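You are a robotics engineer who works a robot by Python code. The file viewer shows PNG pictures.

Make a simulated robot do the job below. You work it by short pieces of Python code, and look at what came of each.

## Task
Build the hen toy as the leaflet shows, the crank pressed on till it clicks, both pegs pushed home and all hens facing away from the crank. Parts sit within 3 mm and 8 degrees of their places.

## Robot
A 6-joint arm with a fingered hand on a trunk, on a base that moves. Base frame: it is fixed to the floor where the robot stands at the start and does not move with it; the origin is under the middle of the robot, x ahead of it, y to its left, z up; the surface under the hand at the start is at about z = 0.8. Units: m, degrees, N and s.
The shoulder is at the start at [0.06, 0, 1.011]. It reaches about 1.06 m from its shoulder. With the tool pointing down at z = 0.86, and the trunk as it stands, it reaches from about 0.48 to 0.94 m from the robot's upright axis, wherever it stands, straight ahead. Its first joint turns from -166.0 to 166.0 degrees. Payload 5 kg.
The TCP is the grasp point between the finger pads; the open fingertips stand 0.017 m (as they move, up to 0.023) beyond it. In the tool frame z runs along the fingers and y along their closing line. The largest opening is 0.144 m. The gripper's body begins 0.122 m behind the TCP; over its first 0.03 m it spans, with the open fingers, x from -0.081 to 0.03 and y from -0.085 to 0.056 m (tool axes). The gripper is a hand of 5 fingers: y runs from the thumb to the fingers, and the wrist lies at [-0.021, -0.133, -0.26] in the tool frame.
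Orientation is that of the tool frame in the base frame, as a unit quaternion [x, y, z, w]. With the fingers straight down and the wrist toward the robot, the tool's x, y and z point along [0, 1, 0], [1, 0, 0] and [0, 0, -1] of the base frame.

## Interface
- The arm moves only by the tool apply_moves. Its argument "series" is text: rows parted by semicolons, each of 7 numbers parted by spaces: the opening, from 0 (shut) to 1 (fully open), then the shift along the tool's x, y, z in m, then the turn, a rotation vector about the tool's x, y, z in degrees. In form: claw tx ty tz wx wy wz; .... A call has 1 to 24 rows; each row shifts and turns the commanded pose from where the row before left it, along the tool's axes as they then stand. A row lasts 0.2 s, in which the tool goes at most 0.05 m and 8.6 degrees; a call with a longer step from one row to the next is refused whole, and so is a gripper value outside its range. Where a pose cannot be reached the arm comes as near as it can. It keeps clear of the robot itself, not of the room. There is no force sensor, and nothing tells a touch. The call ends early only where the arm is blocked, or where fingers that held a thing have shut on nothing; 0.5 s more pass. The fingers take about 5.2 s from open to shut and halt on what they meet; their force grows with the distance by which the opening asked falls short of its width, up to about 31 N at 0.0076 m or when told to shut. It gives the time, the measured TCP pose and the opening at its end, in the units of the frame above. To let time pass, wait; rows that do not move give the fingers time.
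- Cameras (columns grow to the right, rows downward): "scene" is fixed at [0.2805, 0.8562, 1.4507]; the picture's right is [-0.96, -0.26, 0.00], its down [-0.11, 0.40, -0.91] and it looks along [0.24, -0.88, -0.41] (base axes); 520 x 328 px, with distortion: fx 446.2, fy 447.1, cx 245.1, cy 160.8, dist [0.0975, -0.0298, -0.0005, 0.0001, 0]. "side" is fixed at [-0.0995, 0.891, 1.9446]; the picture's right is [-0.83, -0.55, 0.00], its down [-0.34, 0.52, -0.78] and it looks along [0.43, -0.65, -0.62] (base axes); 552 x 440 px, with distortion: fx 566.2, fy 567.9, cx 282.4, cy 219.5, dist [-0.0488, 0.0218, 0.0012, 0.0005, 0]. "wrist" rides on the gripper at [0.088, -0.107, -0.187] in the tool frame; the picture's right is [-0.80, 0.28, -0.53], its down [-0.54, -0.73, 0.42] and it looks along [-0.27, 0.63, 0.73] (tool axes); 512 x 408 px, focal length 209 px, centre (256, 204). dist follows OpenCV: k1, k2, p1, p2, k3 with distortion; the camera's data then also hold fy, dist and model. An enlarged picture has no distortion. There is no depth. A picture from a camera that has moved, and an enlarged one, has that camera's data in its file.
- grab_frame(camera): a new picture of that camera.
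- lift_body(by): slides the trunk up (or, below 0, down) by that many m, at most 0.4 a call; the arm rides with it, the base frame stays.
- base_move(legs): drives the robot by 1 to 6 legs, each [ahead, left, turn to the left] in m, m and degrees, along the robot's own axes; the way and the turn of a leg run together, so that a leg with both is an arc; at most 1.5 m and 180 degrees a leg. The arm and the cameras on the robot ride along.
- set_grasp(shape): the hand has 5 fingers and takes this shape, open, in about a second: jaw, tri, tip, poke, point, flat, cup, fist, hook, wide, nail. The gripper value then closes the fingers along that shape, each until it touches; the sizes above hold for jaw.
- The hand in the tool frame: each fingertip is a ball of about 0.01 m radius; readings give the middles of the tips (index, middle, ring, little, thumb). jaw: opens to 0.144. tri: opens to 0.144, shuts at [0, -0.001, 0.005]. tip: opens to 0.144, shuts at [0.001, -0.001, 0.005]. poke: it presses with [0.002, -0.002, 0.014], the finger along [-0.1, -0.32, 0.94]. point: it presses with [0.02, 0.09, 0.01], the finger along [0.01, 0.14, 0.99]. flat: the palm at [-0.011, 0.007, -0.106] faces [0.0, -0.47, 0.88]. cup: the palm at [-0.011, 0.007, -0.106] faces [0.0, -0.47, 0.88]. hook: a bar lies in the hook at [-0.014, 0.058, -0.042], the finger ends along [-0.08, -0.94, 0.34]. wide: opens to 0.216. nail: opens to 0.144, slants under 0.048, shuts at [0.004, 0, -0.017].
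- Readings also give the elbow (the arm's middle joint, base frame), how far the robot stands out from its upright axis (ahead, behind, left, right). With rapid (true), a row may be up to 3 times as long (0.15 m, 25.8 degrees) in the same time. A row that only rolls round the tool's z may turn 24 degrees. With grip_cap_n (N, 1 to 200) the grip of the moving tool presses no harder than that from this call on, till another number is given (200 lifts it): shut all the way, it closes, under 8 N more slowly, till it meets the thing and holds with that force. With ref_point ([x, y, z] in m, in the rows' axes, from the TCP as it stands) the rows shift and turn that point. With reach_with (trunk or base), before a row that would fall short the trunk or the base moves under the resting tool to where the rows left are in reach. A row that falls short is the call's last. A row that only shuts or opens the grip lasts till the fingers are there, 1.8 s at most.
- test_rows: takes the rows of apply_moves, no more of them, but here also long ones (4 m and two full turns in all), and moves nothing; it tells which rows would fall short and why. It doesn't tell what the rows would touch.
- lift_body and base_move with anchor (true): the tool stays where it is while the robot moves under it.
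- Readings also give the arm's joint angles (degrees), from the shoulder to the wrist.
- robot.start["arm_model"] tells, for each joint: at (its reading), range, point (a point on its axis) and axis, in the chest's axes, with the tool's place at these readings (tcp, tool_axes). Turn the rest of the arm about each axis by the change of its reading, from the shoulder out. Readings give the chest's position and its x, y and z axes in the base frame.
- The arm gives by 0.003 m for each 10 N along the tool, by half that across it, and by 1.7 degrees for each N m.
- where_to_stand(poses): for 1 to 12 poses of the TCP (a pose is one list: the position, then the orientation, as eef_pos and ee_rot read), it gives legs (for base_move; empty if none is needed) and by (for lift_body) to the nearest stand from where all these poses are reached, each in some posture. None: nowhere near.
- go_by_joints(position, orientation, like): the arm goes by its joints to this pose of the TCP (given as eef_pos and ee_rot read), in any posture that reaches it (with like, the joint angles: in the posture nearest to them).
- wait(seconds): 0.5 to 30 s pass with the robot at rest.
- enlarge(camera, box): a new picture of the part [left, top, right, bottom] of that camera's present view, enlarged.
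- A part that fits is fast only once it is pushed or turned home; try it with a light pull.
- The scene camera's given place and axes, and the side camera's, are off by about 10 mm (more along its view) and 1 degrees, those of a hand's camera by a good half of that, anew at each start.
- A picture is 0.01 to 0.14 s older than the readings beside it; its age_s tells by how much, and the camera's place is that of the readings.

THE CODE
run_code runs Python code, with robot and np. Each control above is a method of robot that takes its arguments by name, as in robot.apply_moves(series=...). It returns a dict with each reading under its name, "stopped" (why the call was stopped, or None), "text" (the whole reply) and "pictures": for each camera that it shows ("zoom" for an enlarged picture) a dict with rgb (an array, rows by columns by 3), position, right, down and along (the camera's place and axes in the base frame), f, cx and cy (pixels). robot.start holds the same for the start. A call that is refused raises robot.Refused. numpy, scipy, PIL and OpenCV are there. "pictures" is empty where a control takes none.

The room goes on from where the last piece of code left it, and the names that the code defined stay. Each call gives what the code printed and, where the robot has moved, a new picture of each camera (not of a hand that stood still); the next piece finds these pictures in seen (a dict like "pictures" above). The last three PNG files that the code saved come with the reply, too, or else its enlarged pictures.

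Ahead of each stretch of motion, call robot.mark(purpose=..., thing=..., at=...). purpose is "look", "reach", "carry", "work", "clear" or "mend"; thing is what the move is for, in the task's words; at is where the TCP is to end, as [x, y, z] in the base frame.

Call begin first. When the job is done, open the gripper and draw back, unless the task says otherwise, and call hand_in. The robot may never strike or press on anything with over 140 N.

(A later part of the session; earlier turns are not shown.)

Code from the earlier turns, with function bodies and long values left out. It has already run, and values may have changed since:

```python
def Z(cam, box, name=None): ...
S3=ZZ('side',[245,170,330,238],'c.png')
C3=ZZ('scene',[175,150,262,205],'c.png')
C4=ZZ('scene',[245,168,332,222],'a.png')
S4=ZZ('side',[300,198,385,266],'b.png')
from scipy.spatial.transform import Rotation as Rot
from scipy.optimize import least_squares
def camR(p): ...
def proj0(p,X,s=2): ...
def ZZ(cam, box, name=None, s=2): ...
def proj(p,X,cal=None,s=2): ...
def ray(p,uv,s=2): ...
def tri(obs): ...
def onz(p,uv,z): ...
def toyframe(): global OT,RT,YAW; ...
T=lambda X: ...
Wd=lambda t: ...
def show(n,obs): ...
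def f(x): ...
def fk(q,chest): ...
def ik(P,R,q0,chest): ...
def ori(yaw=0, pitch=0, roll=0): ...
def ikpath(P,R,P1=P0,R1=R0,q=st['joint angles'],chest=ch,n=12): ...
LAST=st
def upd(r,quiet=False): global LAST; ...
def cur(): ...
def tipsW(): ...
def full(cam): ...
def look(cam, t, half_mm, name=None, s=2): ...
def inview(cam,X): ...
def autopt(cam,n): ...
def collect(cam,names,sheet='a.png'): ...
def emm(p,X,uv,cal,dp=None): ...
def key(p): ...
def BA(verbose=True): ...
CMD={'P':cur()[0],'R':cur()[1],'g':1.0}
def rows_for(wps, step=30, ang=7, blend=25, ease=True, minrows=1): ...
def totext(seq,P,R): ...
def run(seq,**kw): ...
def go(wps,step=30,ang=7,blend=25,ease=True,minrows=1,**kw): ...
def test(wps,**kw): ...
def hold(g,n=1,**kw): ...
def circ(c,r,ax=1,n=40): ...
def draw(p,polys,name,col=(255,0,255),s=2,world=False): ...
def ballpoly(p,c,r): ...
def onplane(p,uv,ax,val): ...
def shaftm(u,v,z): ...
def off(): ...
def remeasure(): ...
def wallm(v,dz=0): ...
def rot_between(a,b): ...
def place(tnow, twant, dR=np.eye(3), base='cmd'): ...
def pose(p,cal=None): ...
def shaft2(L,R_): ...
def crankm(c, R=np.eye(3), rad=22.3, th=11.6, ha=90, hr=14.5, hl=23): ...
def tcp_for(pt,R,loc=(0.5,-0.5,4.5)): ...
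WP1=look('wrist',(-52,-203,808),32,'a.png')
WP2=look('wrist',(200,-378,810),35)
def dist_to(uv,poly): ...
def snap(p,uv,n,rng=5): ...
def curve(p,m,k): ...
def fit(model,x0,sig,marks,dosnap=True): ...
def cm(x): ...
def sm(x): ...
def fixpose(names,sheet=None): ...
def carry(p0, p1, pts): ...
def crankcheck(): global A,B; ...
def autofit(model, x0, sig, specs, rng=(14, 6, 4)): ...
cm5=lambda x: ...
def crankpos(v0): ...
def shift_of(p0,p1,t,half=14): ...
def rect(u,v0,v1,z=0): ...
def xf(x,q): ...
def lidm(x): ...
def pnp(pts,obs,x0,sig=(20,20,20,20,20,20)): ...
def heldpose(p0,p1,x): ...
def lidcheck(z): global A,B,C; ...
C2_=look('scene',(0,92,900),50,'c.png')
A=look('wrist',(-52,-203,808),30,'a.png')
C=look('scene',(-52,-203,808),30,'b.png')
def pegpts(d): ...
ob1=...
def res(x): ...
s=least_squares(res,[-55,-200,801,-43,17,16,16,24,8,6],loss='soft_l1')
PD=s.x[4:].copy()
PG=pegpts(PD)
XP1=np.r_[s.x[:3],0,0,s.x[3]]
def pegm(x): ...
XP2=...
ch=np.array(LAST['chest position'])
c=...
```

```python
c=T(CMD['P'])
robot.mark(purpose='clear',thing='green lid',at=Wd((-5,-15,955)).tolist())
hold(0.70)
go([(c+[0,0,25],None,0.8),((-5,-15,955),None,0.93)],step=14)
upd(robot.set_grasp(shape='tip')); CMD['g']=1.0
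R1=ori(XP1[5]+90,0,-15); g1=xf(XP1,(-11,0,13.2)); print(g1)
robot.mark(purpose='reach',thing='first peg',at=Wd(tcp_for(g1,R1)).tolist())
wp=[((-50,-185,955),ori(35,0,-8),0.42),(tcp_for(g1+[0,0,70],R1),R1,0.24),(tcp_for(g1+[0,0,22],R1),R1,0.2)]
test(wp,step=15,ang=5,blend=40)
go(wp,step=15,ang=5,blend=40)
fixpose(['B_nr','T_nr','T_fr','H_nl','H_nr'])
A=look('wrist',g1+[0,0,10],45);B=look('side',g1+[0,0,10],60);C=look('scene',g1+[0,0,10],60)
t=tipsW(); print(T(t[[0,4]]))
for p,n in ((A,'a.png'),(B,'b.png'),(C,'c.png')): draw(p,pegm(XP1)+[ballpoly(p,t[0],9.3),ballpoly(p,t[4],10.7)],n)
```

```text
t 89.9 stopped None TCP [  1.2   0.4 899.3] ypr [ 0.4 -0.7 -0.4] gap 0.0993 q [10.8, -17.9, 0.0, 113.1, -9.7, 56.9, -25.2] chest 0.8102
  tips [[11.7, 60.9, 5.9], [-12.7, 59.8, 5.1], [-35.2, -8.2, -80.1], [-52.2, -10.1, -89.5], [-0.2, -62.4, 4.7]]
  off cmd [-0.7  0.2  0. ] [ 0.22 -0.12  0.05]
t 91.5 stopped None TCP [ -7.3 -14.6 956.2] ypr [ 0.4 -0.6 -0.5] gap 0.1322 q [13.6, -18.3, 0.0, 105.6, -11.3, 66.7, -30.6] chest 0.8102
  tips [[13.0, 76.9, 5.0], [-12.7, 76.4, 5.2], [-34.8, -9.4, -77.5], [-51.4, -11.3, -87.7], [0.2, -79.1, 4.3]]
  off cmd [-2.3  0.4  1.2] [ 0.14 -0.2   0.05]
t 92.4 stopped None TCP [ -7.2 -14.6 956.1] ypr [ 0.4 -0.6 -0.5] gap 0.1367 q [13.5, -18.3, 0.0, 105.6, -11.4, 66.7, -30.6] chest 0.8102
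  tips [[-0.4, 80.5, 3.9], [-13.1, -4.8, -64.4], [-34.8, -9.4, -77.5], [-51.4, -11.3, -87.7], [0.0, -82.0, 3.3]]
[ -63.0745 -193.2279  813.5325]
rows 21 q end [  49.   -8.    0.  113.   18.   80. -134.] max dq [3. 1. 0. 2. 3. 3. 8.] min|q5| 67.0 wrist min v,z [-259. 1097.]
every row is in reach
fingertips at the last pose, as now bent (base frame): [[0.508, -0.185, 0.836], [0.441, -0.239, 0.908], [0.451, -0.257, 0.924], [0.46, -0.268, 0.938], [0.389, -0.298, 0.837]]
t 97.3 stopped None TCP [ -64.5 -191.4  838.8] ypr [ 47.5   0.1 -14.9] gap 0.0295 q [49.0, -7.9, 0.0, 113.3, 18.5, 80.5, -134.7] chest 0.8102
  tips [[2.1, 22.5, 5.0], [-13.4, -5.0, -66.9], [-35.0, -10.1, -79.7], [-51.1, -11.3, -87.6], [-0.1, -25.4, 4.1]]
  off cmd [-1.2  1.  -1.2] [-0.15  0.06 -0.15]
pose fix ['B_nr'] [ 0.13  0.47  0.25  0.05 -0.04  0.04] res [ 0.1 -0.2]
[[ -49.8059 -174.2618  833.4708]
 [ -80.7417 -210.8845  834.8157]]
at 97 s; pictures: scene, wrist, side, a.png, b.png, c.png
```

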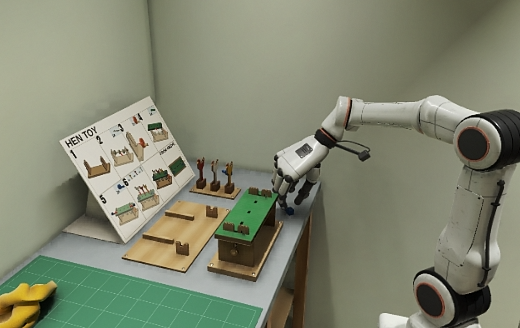

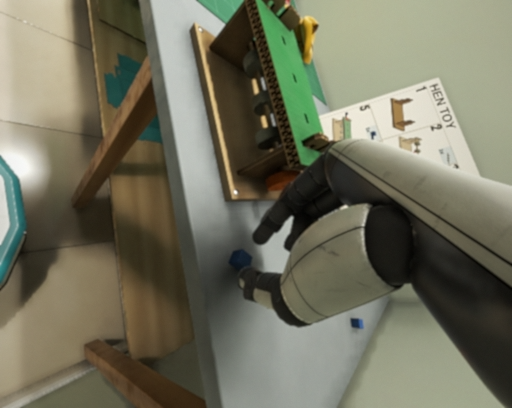

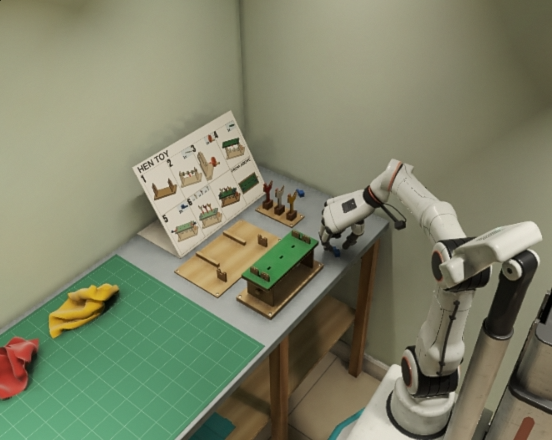

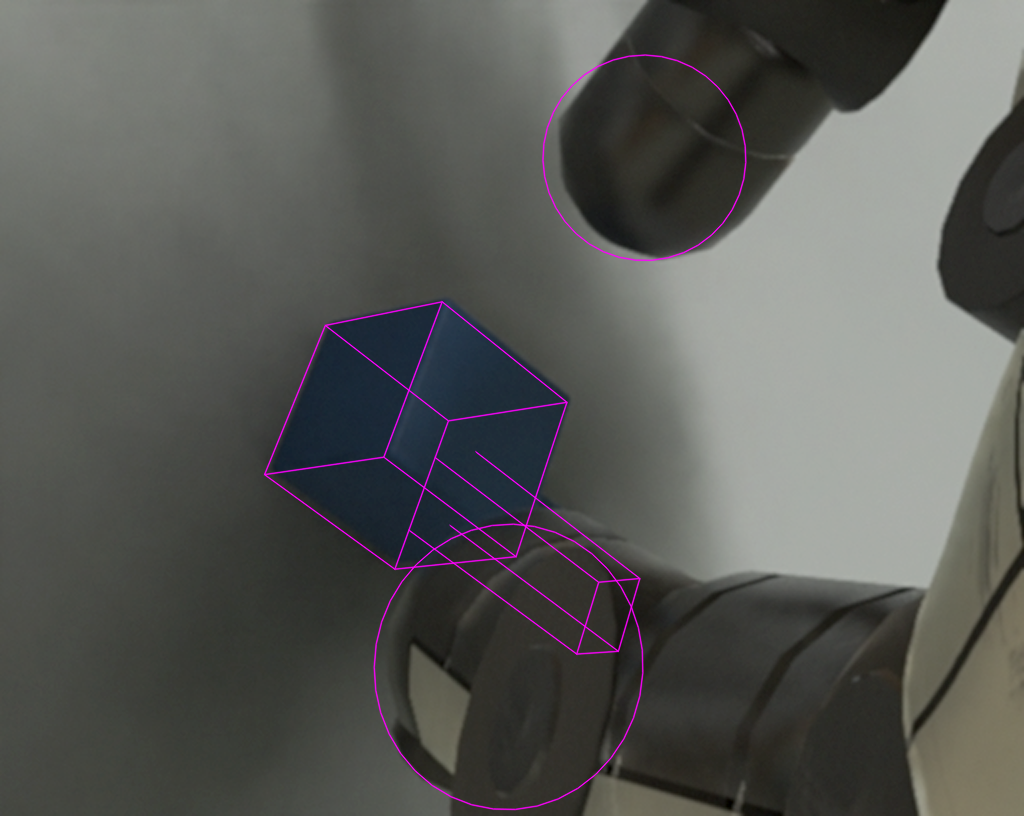

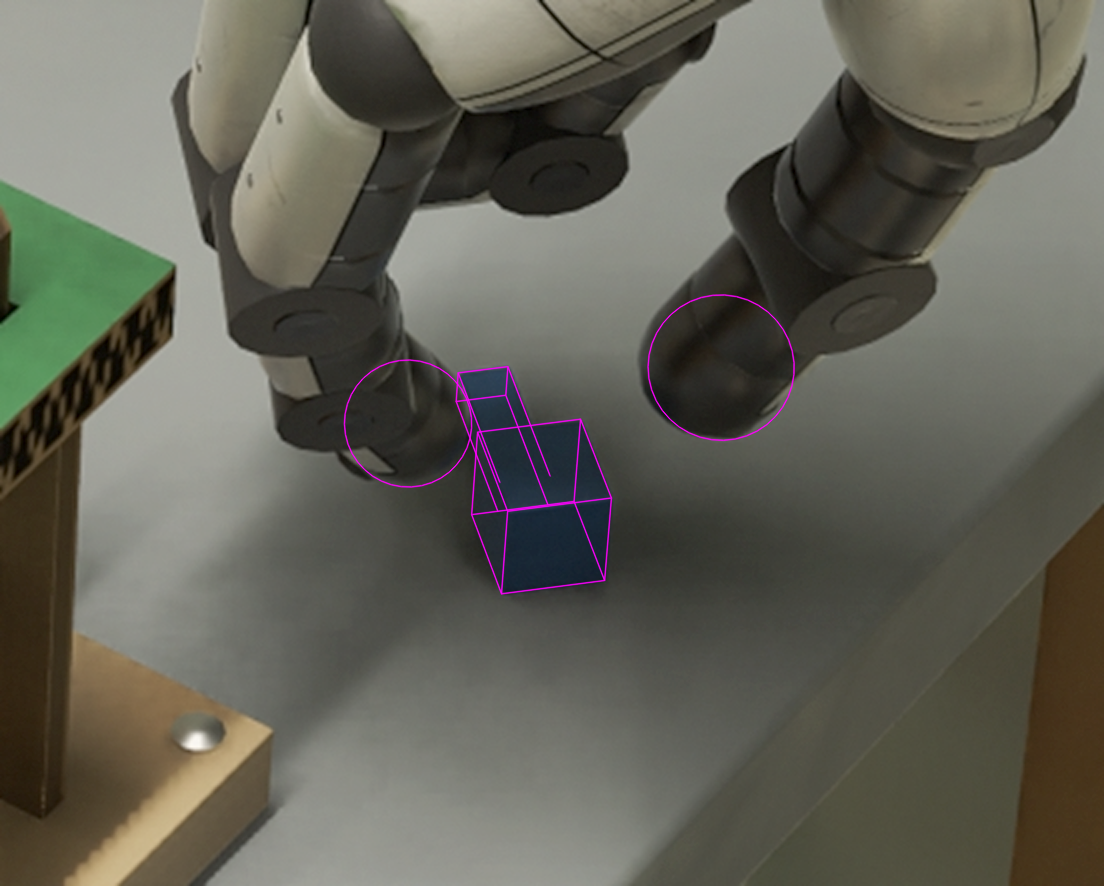

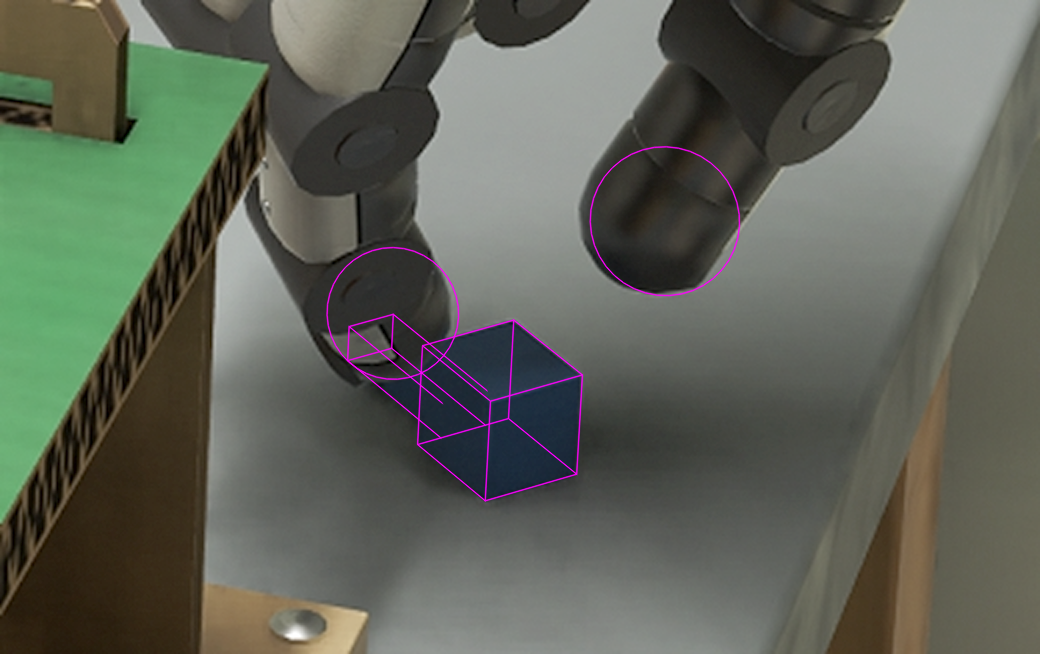

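```python
P,R=cur()
for n,ob in [('PIP cap',[(B,(308,320)),(C,(367,145))]),('DIP cap',[(B,(336,419)),(C,(367,287))])]:
    X=show(n,ob); print('  tool',np.round((X-P)@R*1000,1))
A2=look('wrist',(-40,-135,885),70,'a.png');B2=look('side',(-40,-150,885),90,'b.png');C2b=look('scene',(-40,-150,885),90,'c.png')
```

```text
PIP cap [ -53.  -139.5  879.5] [1.6, 1.7]
  tool [ 15.2  46.1 -46.1]
DIP cap [ -50.7 -152.7  849.9] [2.4, 2.5]
  tool [ 12.6  37.8 -14.7]
at 97 s; pictures: a.png, b.png, c.png
```

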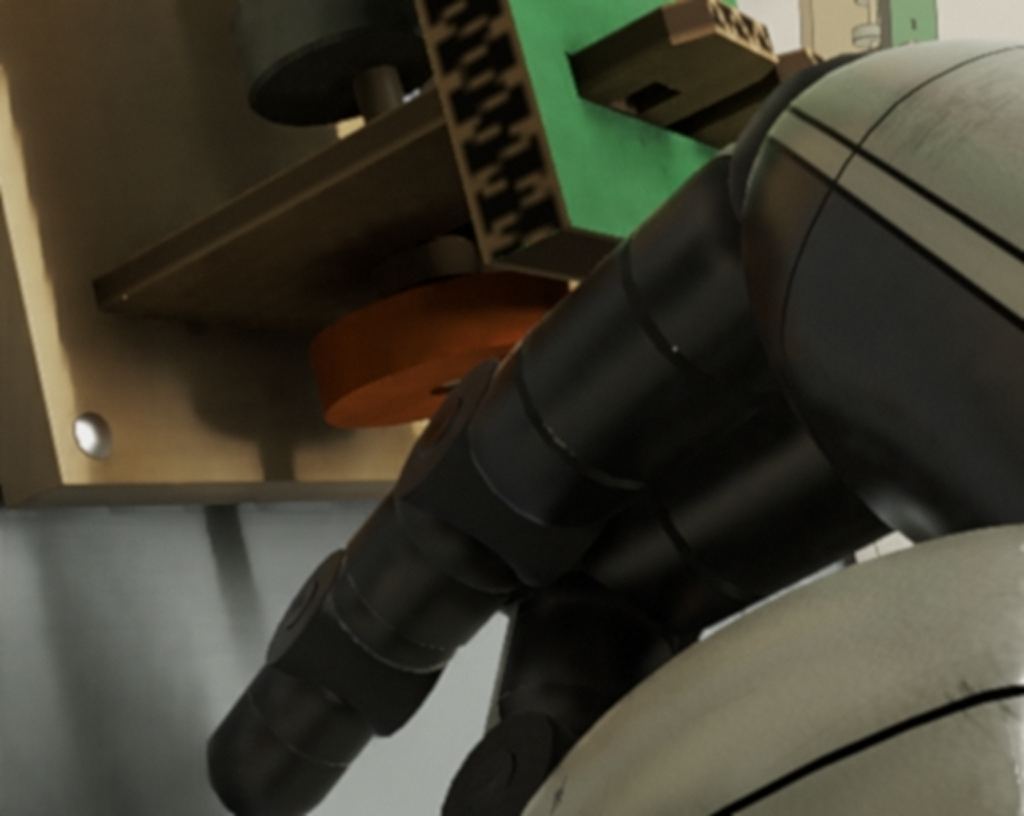

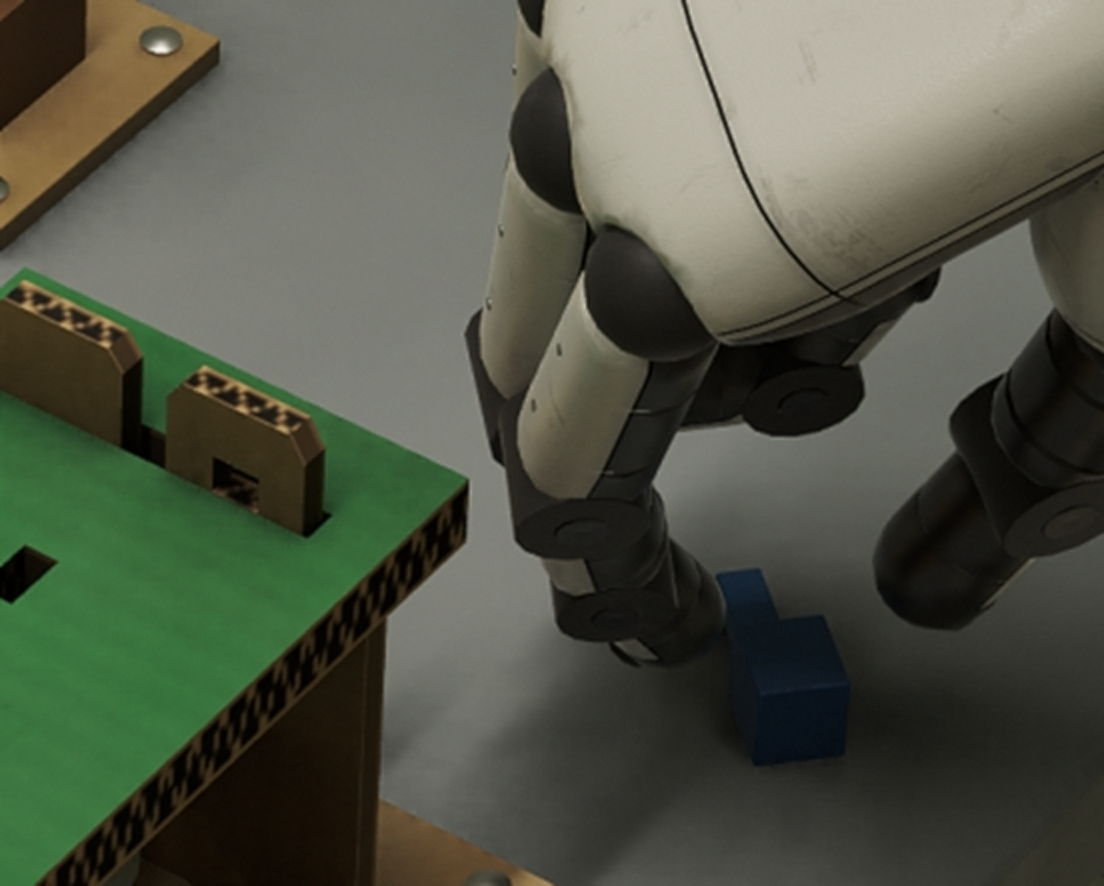

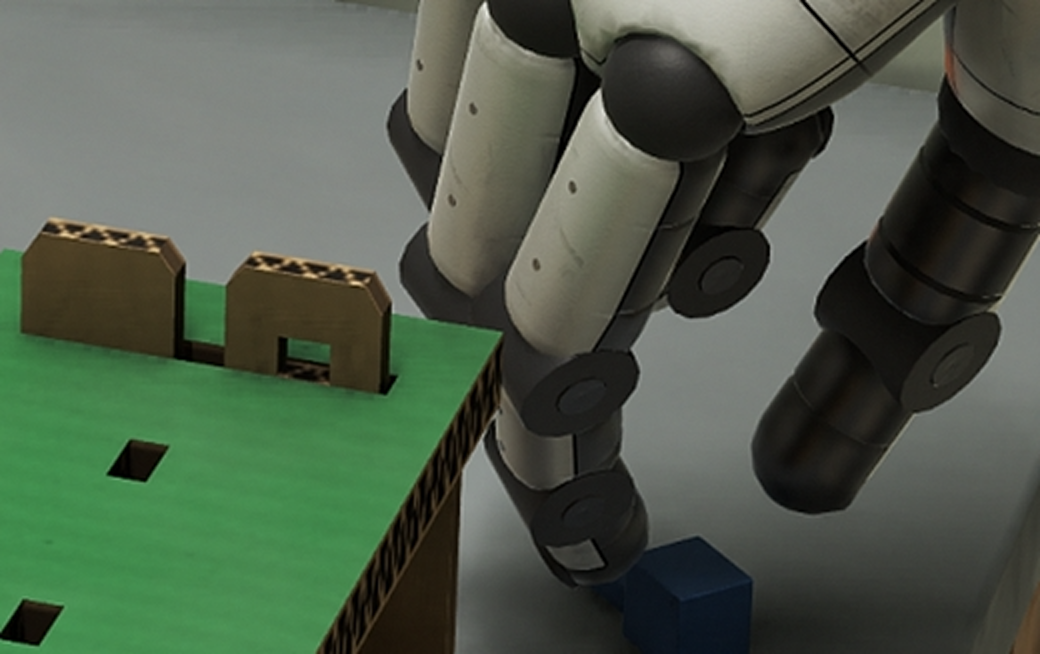

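```python
for n,ob in [('idx screw up',[(B2,(559,349)),(C2b,(573,186))]),('idx screw low',[(B2,(534,406)),(C2b,(537,265))]),('mid screw up',[(B2,(501,231)),(C2b,(473,108))]),('mid screw low',[(B2,(490,303)),(C2b,(452,201))]),('MCP',[(B2,(655,292)),(C2b,(676,93))]),('mid PIP corner',[(B2,(466,328)),(C2b,(400,262))])]:
    X=show(n,ob); print('  tool',np.round((X-P)@R*1000,1))
```

```text
idx screw up [ -52.5 -129.3  924.5] [0.2, 0.1]
  tool [  9.9  54.  -91.2]
idx screw low [ -45.9 -133.3  906.5] [0.2, 0.2]
  tool [  7.3  55.5 -71.9]
mid screw up [ -31.  -144.5  928.2] [0.4, 0.4]
  tool [-16.3  57.4 -88.1]
mid screw low [ -26.6 -149.4  907.4] [0.2, 0.2]
  tool [-17.3  56.7 -66.3]
MCP [ -69.  -130.1  944.1] [0.5, 0.5]
  tool [  16.1   42.3 -113.2]
mid PIP corner [ -14.3 -162.   887.3] [0.9, 0.8]
  tool [-29.1  55.7 -42.3]
at 97 s; pictures: none, as the robot has not moved
```

```python
o=off(); print(o)
seq=rows_for([(tcp_for(g1+[0,0,-0.3],R1)-o*[0.8,1,0.5],R1,0.19)],step=5)
run(seq); print(T(tipsW()[[0,4]]))
hold(0,1,grip_cap_n=14)
fixpose(['B_nr','B_nl'])
A=look('wrist',g1+[0,0,3],40);B=look('side',g1,50);C=look('scene',g1,50)
t=tipsW(); print(T(t[[0,4]]))
for p,n in ((A,'a.png'),(B,'b.png'),(C,'c.png')): draw(p,pegm(XP1),n)
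```

```text
[-1.2168  1.0282 -1.2085]
t 99.0 stopped None TCP [ -64.2 -194.5  819. ] ypr [ 47.6   0.3 -15. ] gap 0.0327 q [49.2, -7.0, 0.0, 115.3, 20.3, 77.9, -136.1] chest 0.8102
  tips [[4.9, 22.3, 5.4], [-16.7, -5.7, -66.9], [-35.4, -9.4, -78.8], [-52.3, -12.7, -88.1], [-0.1, -25.4, 4.1]]
  off cmd [-1.9 -1.   0.7] [-0.3  -0.   -0.13]
[[ -51.5537 -175.7268  812.6164]
 [ -80.429  -213.9727  814.9508]]
t 100.9 stopped None TCP [ -64.5 -194.4  818.5] ypr [ 47.6   0.3 -15. ] gap 0.0204 q [49.2, -7.0, 0.0, 115.4, 20.3, 77.9, -136.1] chest 0.8102
  tips [[1.7, 24.3, 4.4], [-13.1, -5.1, -75.5], [-35.9, -9.1, -86.5], [-50.1, -10.1, -95.2], [0.3, -9.8, 4.1]]
  off cmd [-2.2 -1.   0.2] [-0.3  -0.   -0.13]
pose fix ['B_nr', 'B_nl'] [ 0.38  0.46 -0.21 -0.15 -0.    0.02] res [ 0.2 -0.5 -0.2  0.3]
[[ -48.4252 -176.0866  813.9198]
 [ -70.4941 -202.117   814.4178]]
at 101 s; pictures: scene, wrist, side, a.png, b.png, c.png
```

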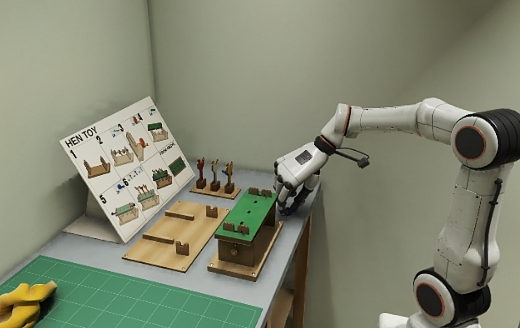

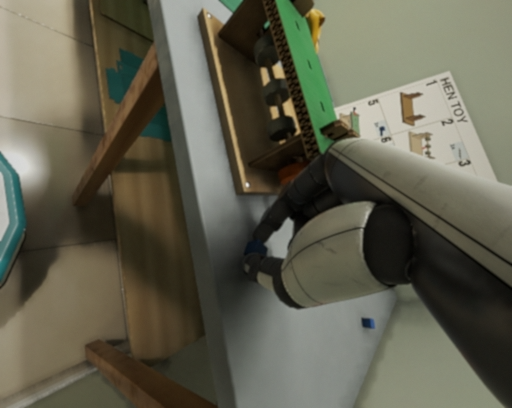

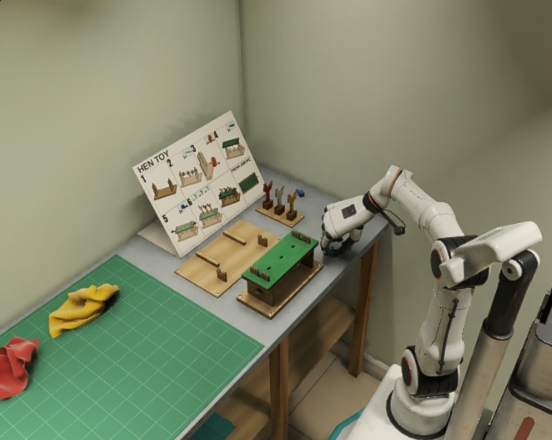

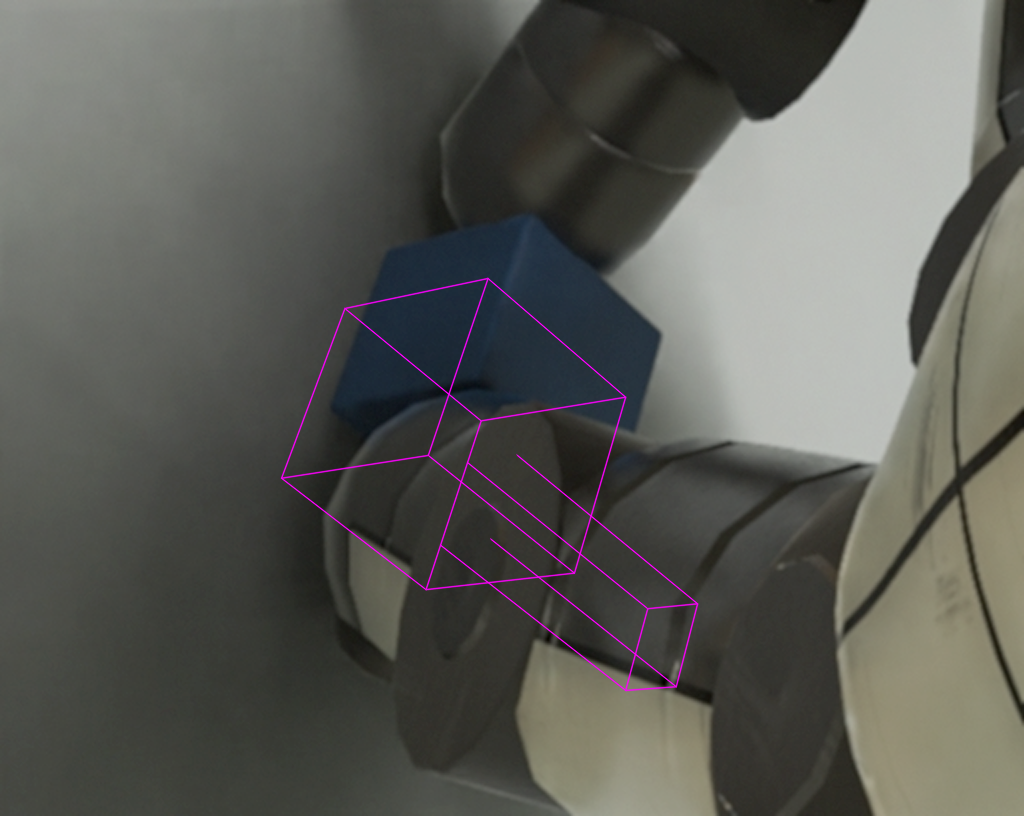

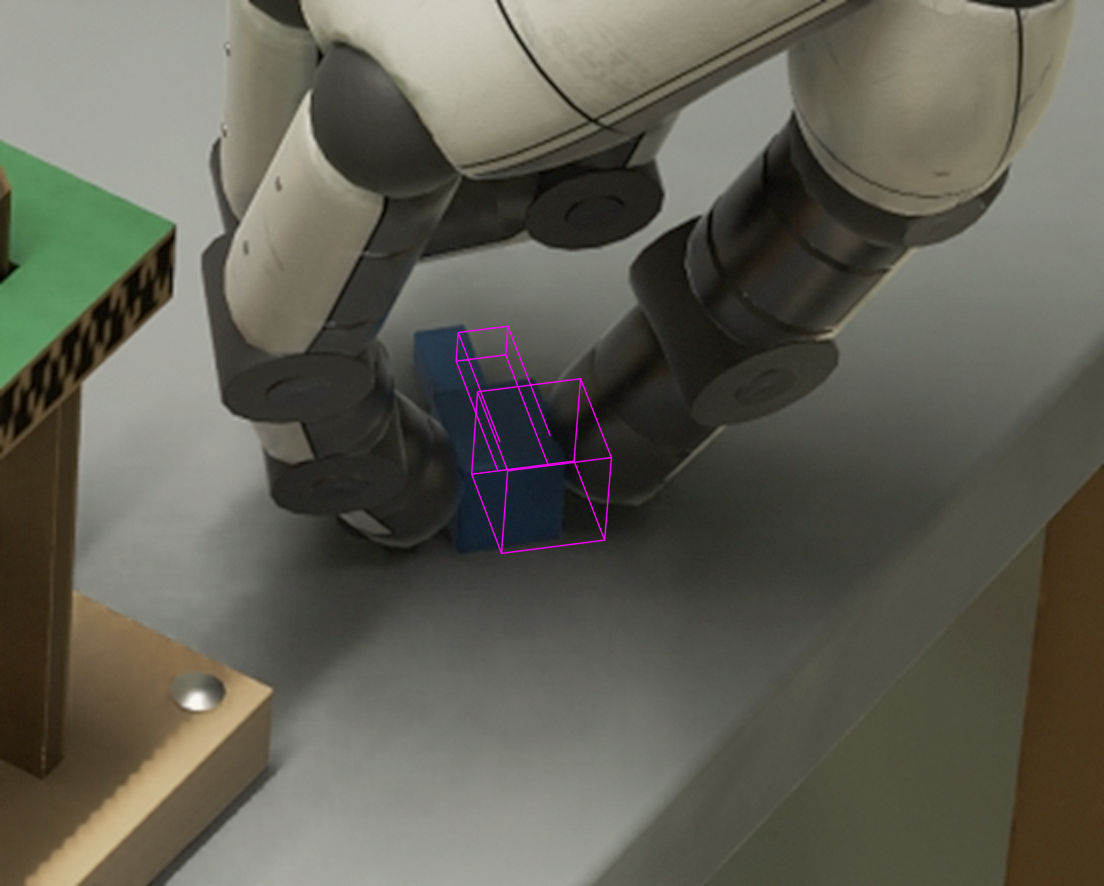

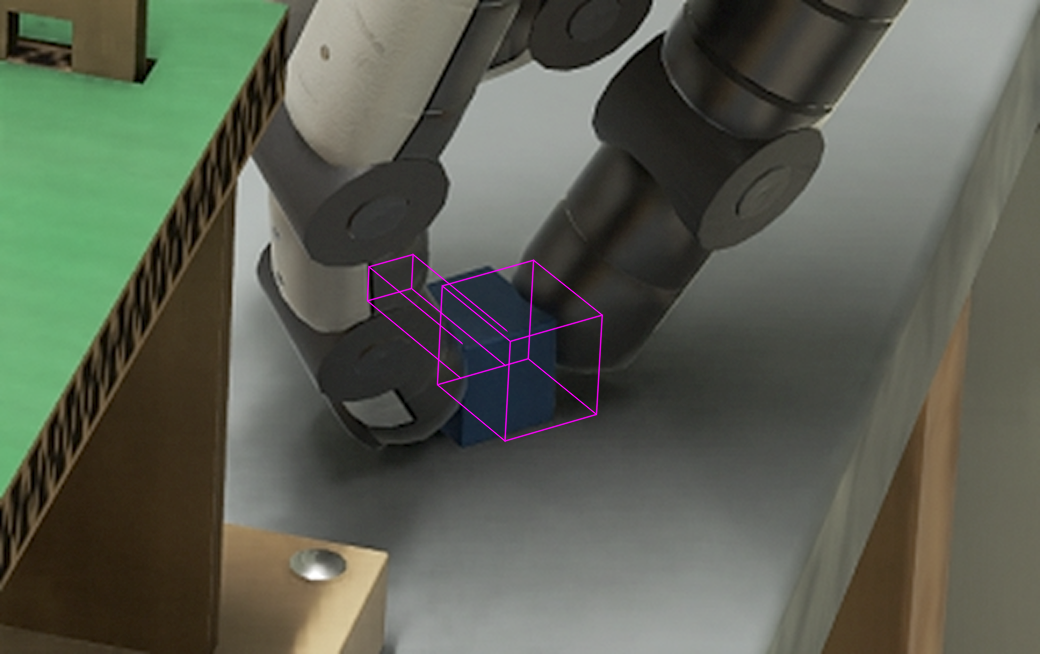

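```python
robot.mark(purpose='carry',thing='first peg',at=Wd((-18,108,920)).tolist())
c=T(CMD['P'])
go([(c+[-2,-2,28],None,None)],step=6)
fixpose(['B_nr','B_nl'])
g=T(tipsW()[[0,4]]).mean(0)
A=look('wrist',g,40,'a.png');B=look('side',g,50,'b.png');C=look('scene',g,50,'c.png')
```

```text
t 102.8 stopped None TCP [ -65.  -195.2  845.9] ypr [ 47.6   0.3 -15. ] gap 0.0196 q [49.5, -7.9, 0.0, 112.2, 17.8, 81.9, -135.0] chest 0.8102
  tips [[1.1, 22.8, 5.1], [-11.9, -2.8, -84.4], [-35.2, -6.4, -94.0], [-51.7, -7.5, -100.1], [-1.0, -9.6, 3.1]]
  off cmd [-0.7  0.2 -0.4] [-0.3  -0.   -0.13]
pose fix ['B_nr', 'B_nl'] [ 0.03  0.84 -0.67 -0.16  0.06  0.09] res [ 0.1 -0.5 -0.3  0.3]
at 103 s; pictures: scene, wrist, side, a.png, b.png, c.png
```

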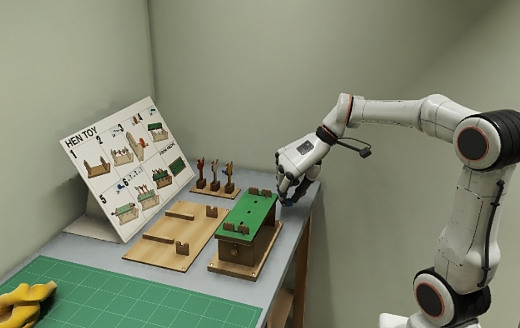

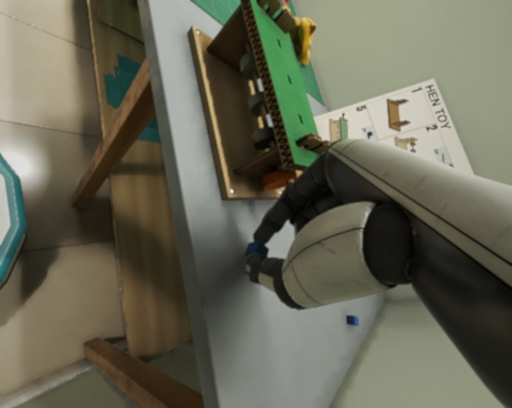

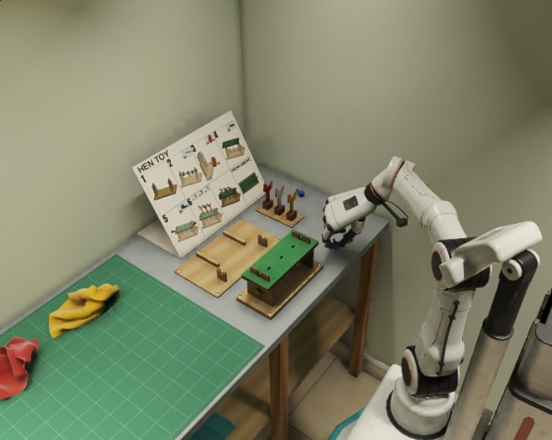

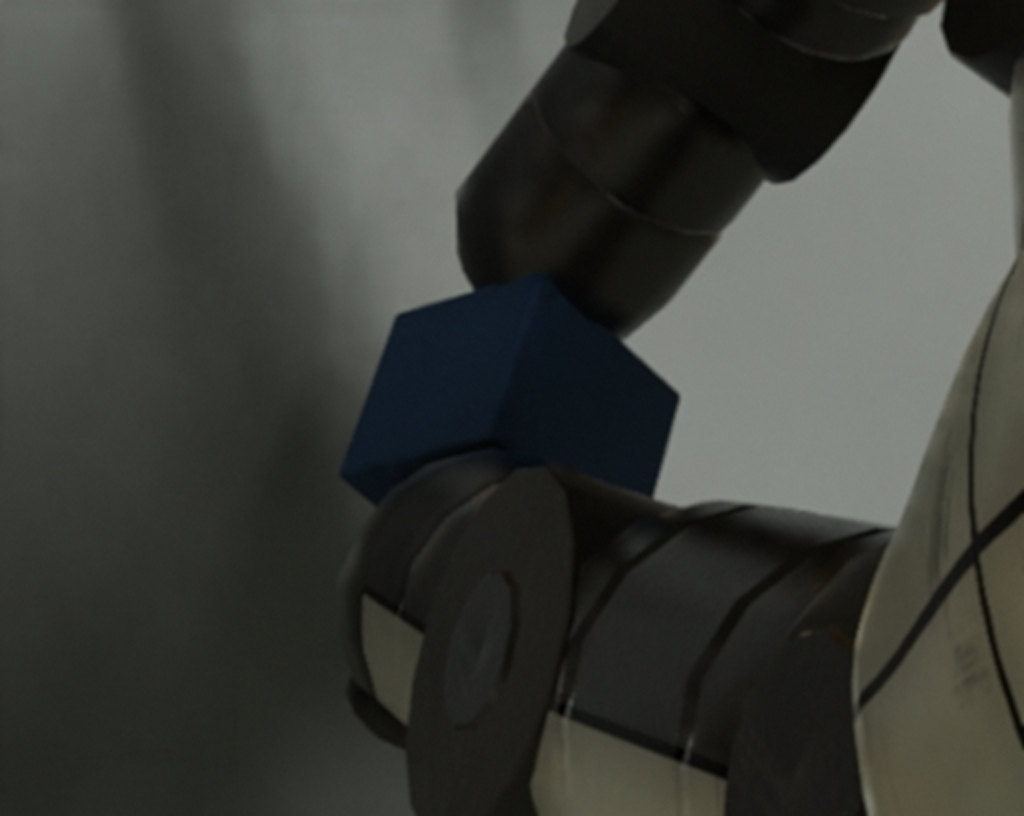

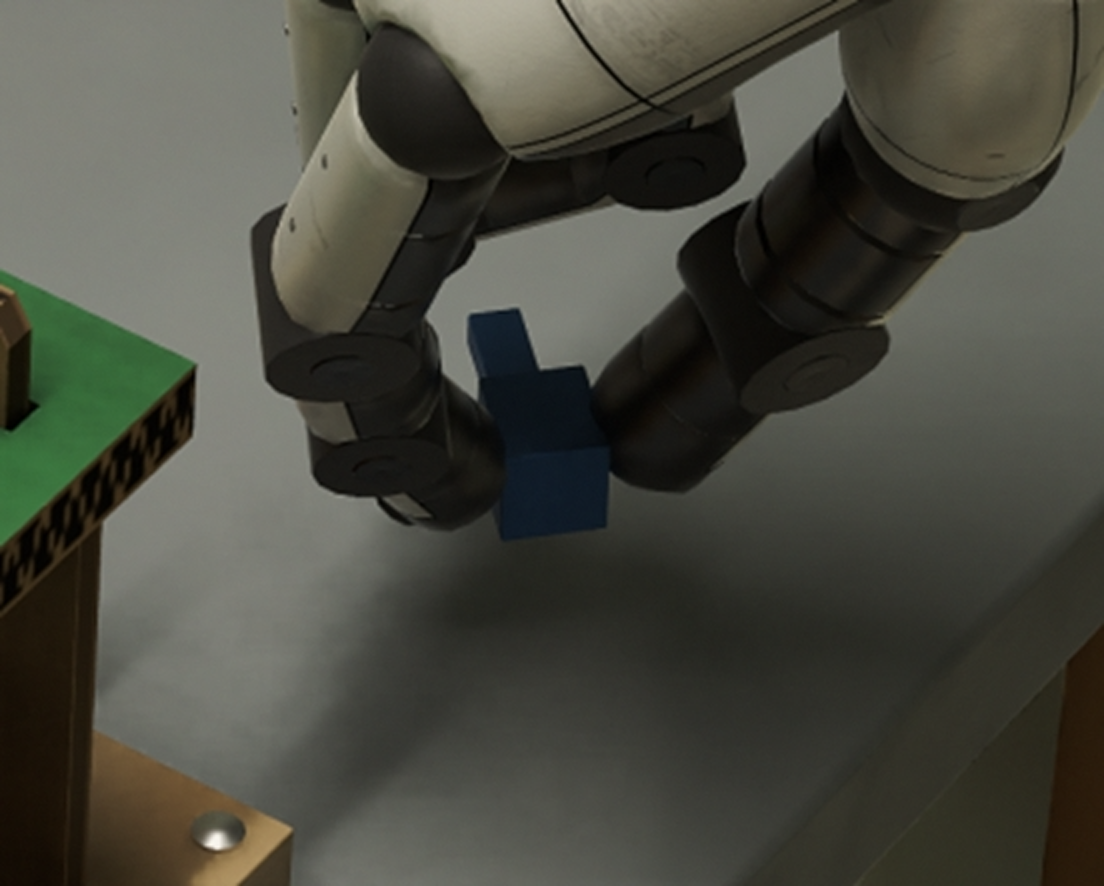

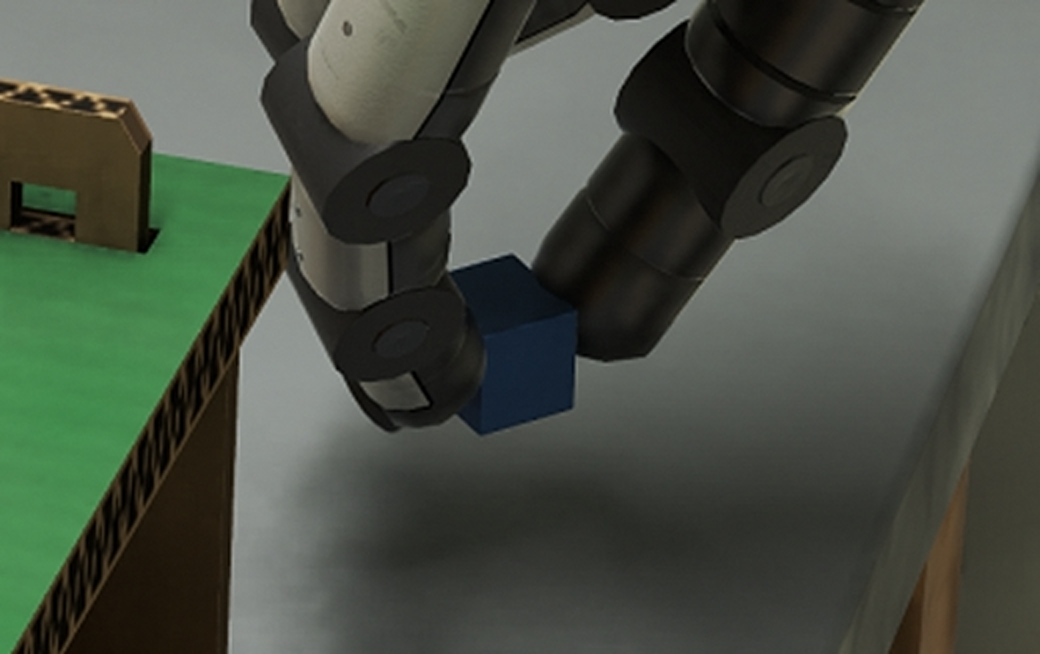

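```python
xp=pnp(PG,[(A,dict(a=(545,271),d=(681,396),A=(396,316),B=(339,474))),(B,dict(a=(507,457),b=(610,445),c=(583,365),d=(480,379),A=(501,541),B=(606,527),l=(468,314),r=(518,308))),(C,dict(a=(485,337),b=(577,309),c=(512,254),A=(481,435),B=(573,407)))],[-52,-197,828,0,0,-43])
AP=A;XPH=xp.copy()
def goal(x,want,base='cur'):
    dR=Rot.from_euler('xyz',want[3:],degrees=True).as_matrix()@Rot.from_euler('xyz',x[3:],degrees=True).as_matrix().T
    return place(x[:3],want[:3],dR,base)
for uv in [(621,291),(696,303),(622,347),(694,359)]: print(np.round(onplane(C2_,uv,1,94.5),2))
tp,Rg=goal(xp,np.array([-17.8,125,905,0,0,-90])); print(tp)
c=T(CMD['P'])
wp=[((c[0]-3,c[1]+5,955),None,None),((tp[0],tp[1]-10,970),Rg,None),(tp,Rg,None)]
test(wp,step=26,ang=5,blend=45)
go(wp,step=26,ang=5,blend=45)
def pegcheck(names,t=None,half=45):
    global A,B,C
    fixpose(names); g=T(tipsW()[[0,4]]).mean(0) if t is None else t
    A=look('wrist',g,half);B=look('side',g,50);C=look('scene',g,45)
    x=heldpose(AP,A,XPH); print('predicted',np.round(x,2))
    for p,n in ((A,'a.png'),(B,'b.png'),(C,'c.png')): draw(p,pegm(x),n)
    return x
x=pegcheck(['B_nl','B_nr','T_nl','T_fl','B_fl'],(-18,115,910))
```

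```text
pose [ -50.8  -199.88  829.64   -1.73   -1.3   -44.73] sd [0.08 0.08 0.09 0.33 0.2  0.19] 
res [ 9.8  8.   7.3 10.4  3.2  0.9  1.8  3.5  1.6  0.6  1.   0.4  2.7  0.7  2.   1.8  0.7]
[-13.63  94.5  909.13]
[-22.66  94.5  909.48]
[-13.76  94.5  901.62]
[-22.46  94.5  901.91]
[-24.9822 138.0063 921.3483]
rows 20 q end [-23. -19.   0. 112. -49.  68.  11.] max dq [ 7.  3.  0.  3.  8.  5. 13.] min|q5| 64.0 wrist min v,z [-261. 1117.]
would fall short: row 11, 12, 13, 14, 15, 16, 17, 18, 19, 20 (row 11: the arm would meet the robot's body; short by 0.021 m and 3.0 degrees; another posture of the arm reaches the last pose; with reach_with the robot looks for a place from which the rows are in reach)
fingertips at the last pose, as now bent (base frame): [[0.53, 0.087, 0.917], [0.502, 0.096, 1.006], [0.497, 0.075, 1.02], [0.495, 0.061, 1.031], [0.497, 0.086, 0.918]]
t 105.5 stopped None TCP [-50.3 -51.3 964.8] ypr [ 27.5   0.6 -14.7] gap 0.018 q [23.0, -25.1, 0.0, 110.7, 1.6, 70.1, -76.1] chest 0.8102
  tips [[2.1, 21.7, 4.1], [-11.9, -2.8, -84.4], [-36.2, -6.4, -93.7], [-53.1, -8.0, -100.2], [-2.8, -9.4, 3.0]]
  off cmd [ -25.3 -189.3   43.5] [ -4.86  -0.29 -24.75]
pose fix ['B_nl', 'B_nr', 'T_fl'] [-0.48  0.07 -0.29 -0.   -0.01 -0.05] res [-0.9  0.3  0.  -0.5  0.7  0.2]
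predicted [-38.25 -59.39 945.78  -0.96  -0.93 -64.86]
at 105 s; pictures: scene, wrist, side, a.png, b.png, c.png
```

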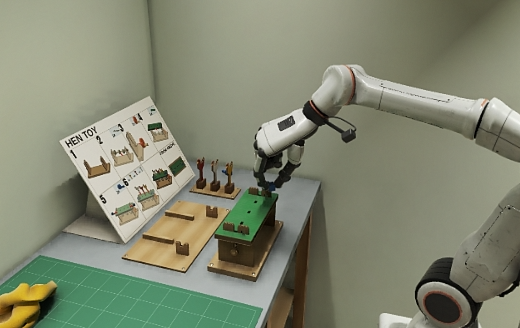

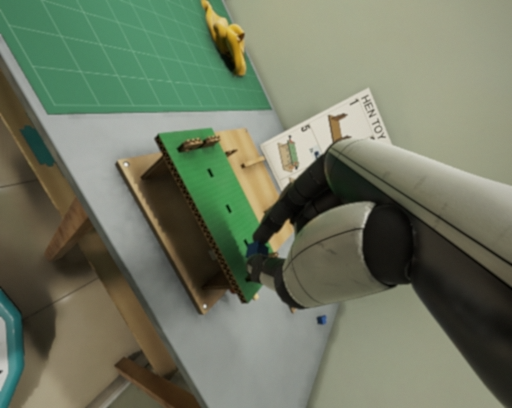

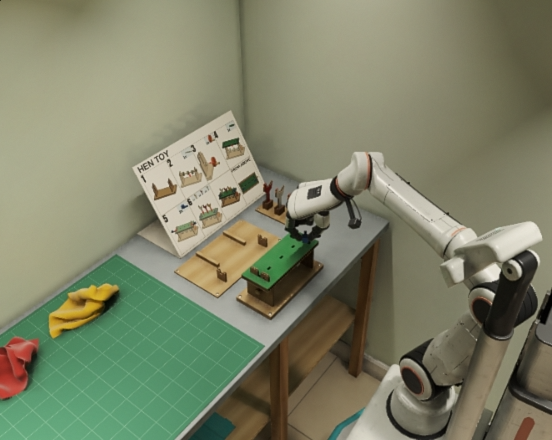

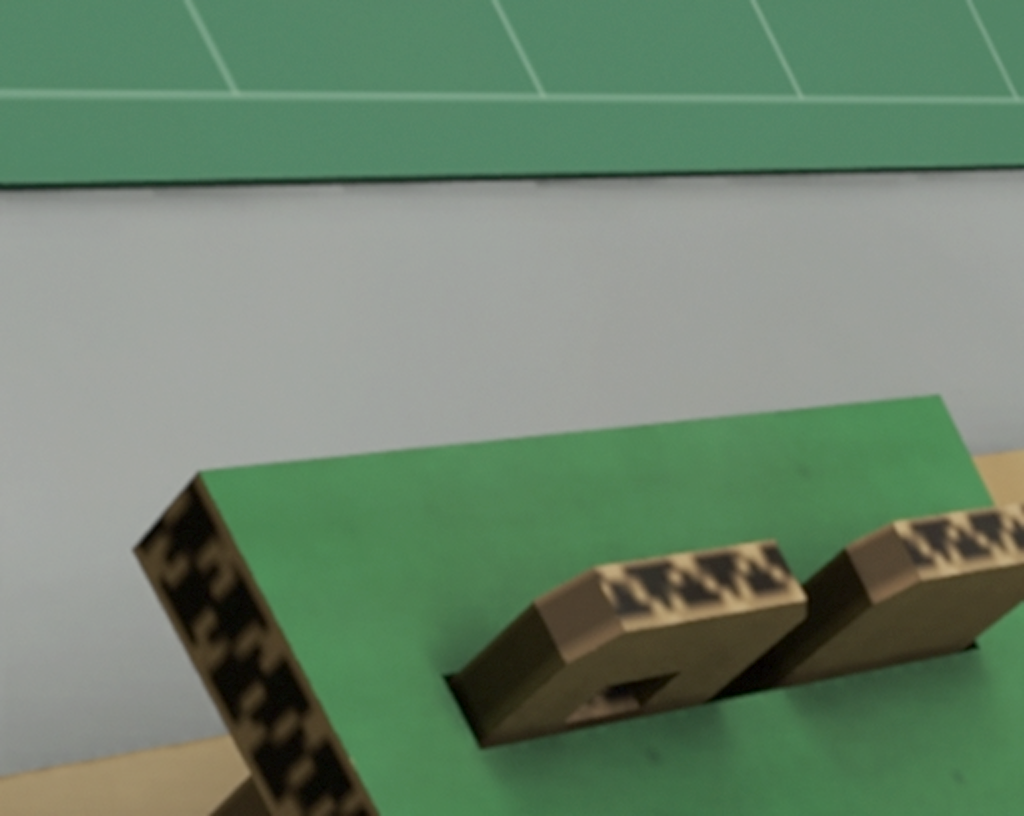

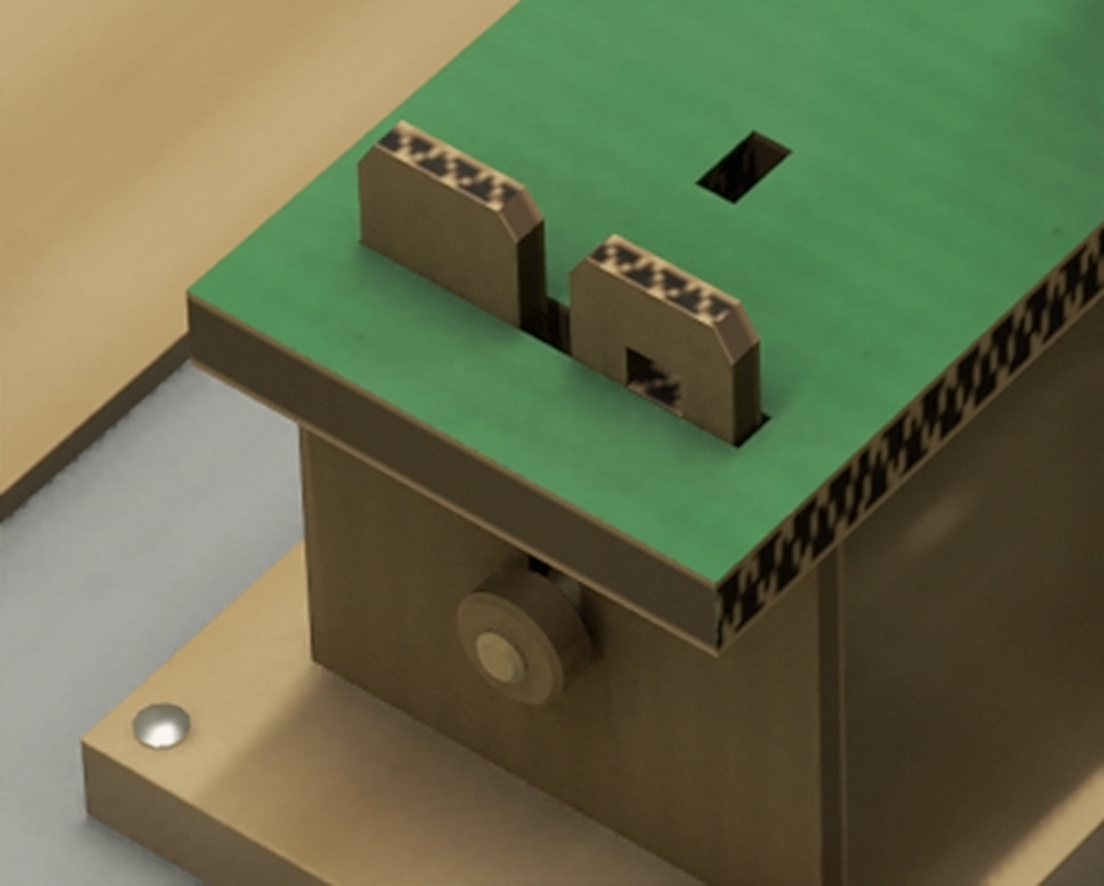

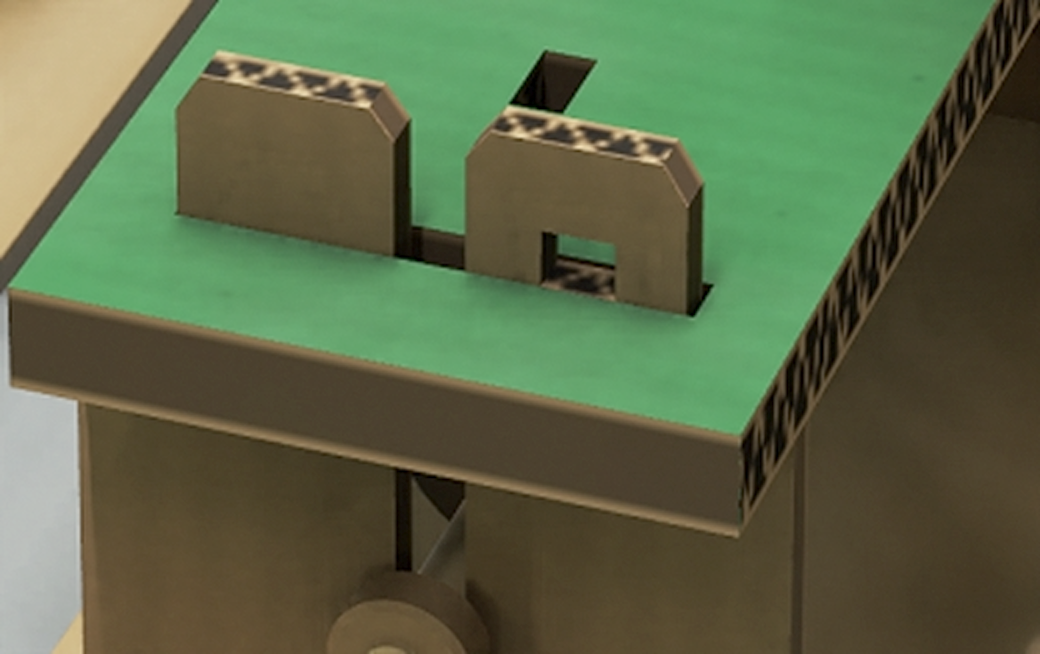

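```python
print(LAST['text'])
CMD['P'],CMD['R']=cur()
x=pegcheck(['B_nl','B_nr','T_fl'])
for wp in ([((-10,20,965),ori(15,0,-14),None),((tp[0],tp[1]-10,962),Rg,None),(tp,Rg,None)],[((10,0,960),ori(20,0,-14),None),((tp[0]+10,tp[1]-10,955),Rg,None),(tp,Rg,None),(tp-[0,32,2],Rg,None)]):
    test(wp,step=26,ang=5,blend=45)
```

```text
time: 105.5
eef_pos: [0.4717, -0.1004, 0.9648]
ee_rot: [0.542, 0.831, -0.065, 0.11]
finger_gap: 0.018
shape: tip
fingertips: [[0.0021, 0.0217, 0.0041], [-0.0119, -0.0028, -0.0844], [-0.0362, -0.0064, -0.0937], [-0.0531, -0.008, -0.1002], [-0.0028, -0.0094, 0.003]]
joint angles: [23.0, -25.1, 0.0, 110.7, 1.6, 70.1, -76.1]
elbow: [-0.0439, 0.0453, 1.1495]
out of reach, approached as far as the arm can: row 11 (row 11: the arm would meet the robot's body; short by 0.021 m and 3.0 degrees)
joints allow a turn about the tool's z of: [0.0, -80.0]
trunk travel left (down, up): [-0.22, 0.37]
robot x, y, heading: [0.0006, 0.0007, 0.1]
stands out: [0.528, 0.319, 0.319, 0.319]
chest position: [-0.0006, 0.0001, 0.8102]
chest axes: [[1.0, 0.0, -0.0001], [0.0, 1.0, -0.0003], [0.0001, 0.0003, 1.0]]
pose fix ['B_nl', 'B_nr', 'T_fl'] [-0.47  0.08 -0.33  0.   -0.01 -0.05] res [-0.9  0.4 -0.  -0.5  0.7  0.2]
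predicted [-38.24 -59.38 945.74  -0.96  -0.93 -64.86]
rows 11 q end [-23. -19.   0. 112. -49.  68.  11.] max dq [ 6.  1.  0.  2.  7.  3. 12.] min|q5| 64.0 wrist min v,z [ -58. 1174.]
would fall short: row 1 (row 1: the arm would meet the robot's body; short by 0.01 m and 2.0 degrees; another posture of the arm reaches the last pose; with reach_with the robot looks for a place from which the rows are in reach)
fingertips at the last pose, as now bent (base frame): [[0.531, 0.089, 0.915], [0.502, 0.097, 1.004], [0.498, 0.076, 1.018], [0.496, 0.061, 1.029], [0.499, 0.085, 0.917]]
rows 13 q end [-18. -21.   0. 114. -46.  65.   7.] max dq [ 6.  2.  0.  3.  7.  3. 11.] min|q5| 62.0 wrist min v,z [ -63. 1172.]
every row is in reach
fingertips at the last pose, as now bent (base frame): [[0.529, 0.057, 0.913], [0.5, 0.065, 1.002], [0.496, 0.044, 1.016], [0.494, 0.029, 1.027], [0.497, 0.053, 0.915]]
at 105 s; pictures: scene, wrist, side, a.png, b.png, c.png
```

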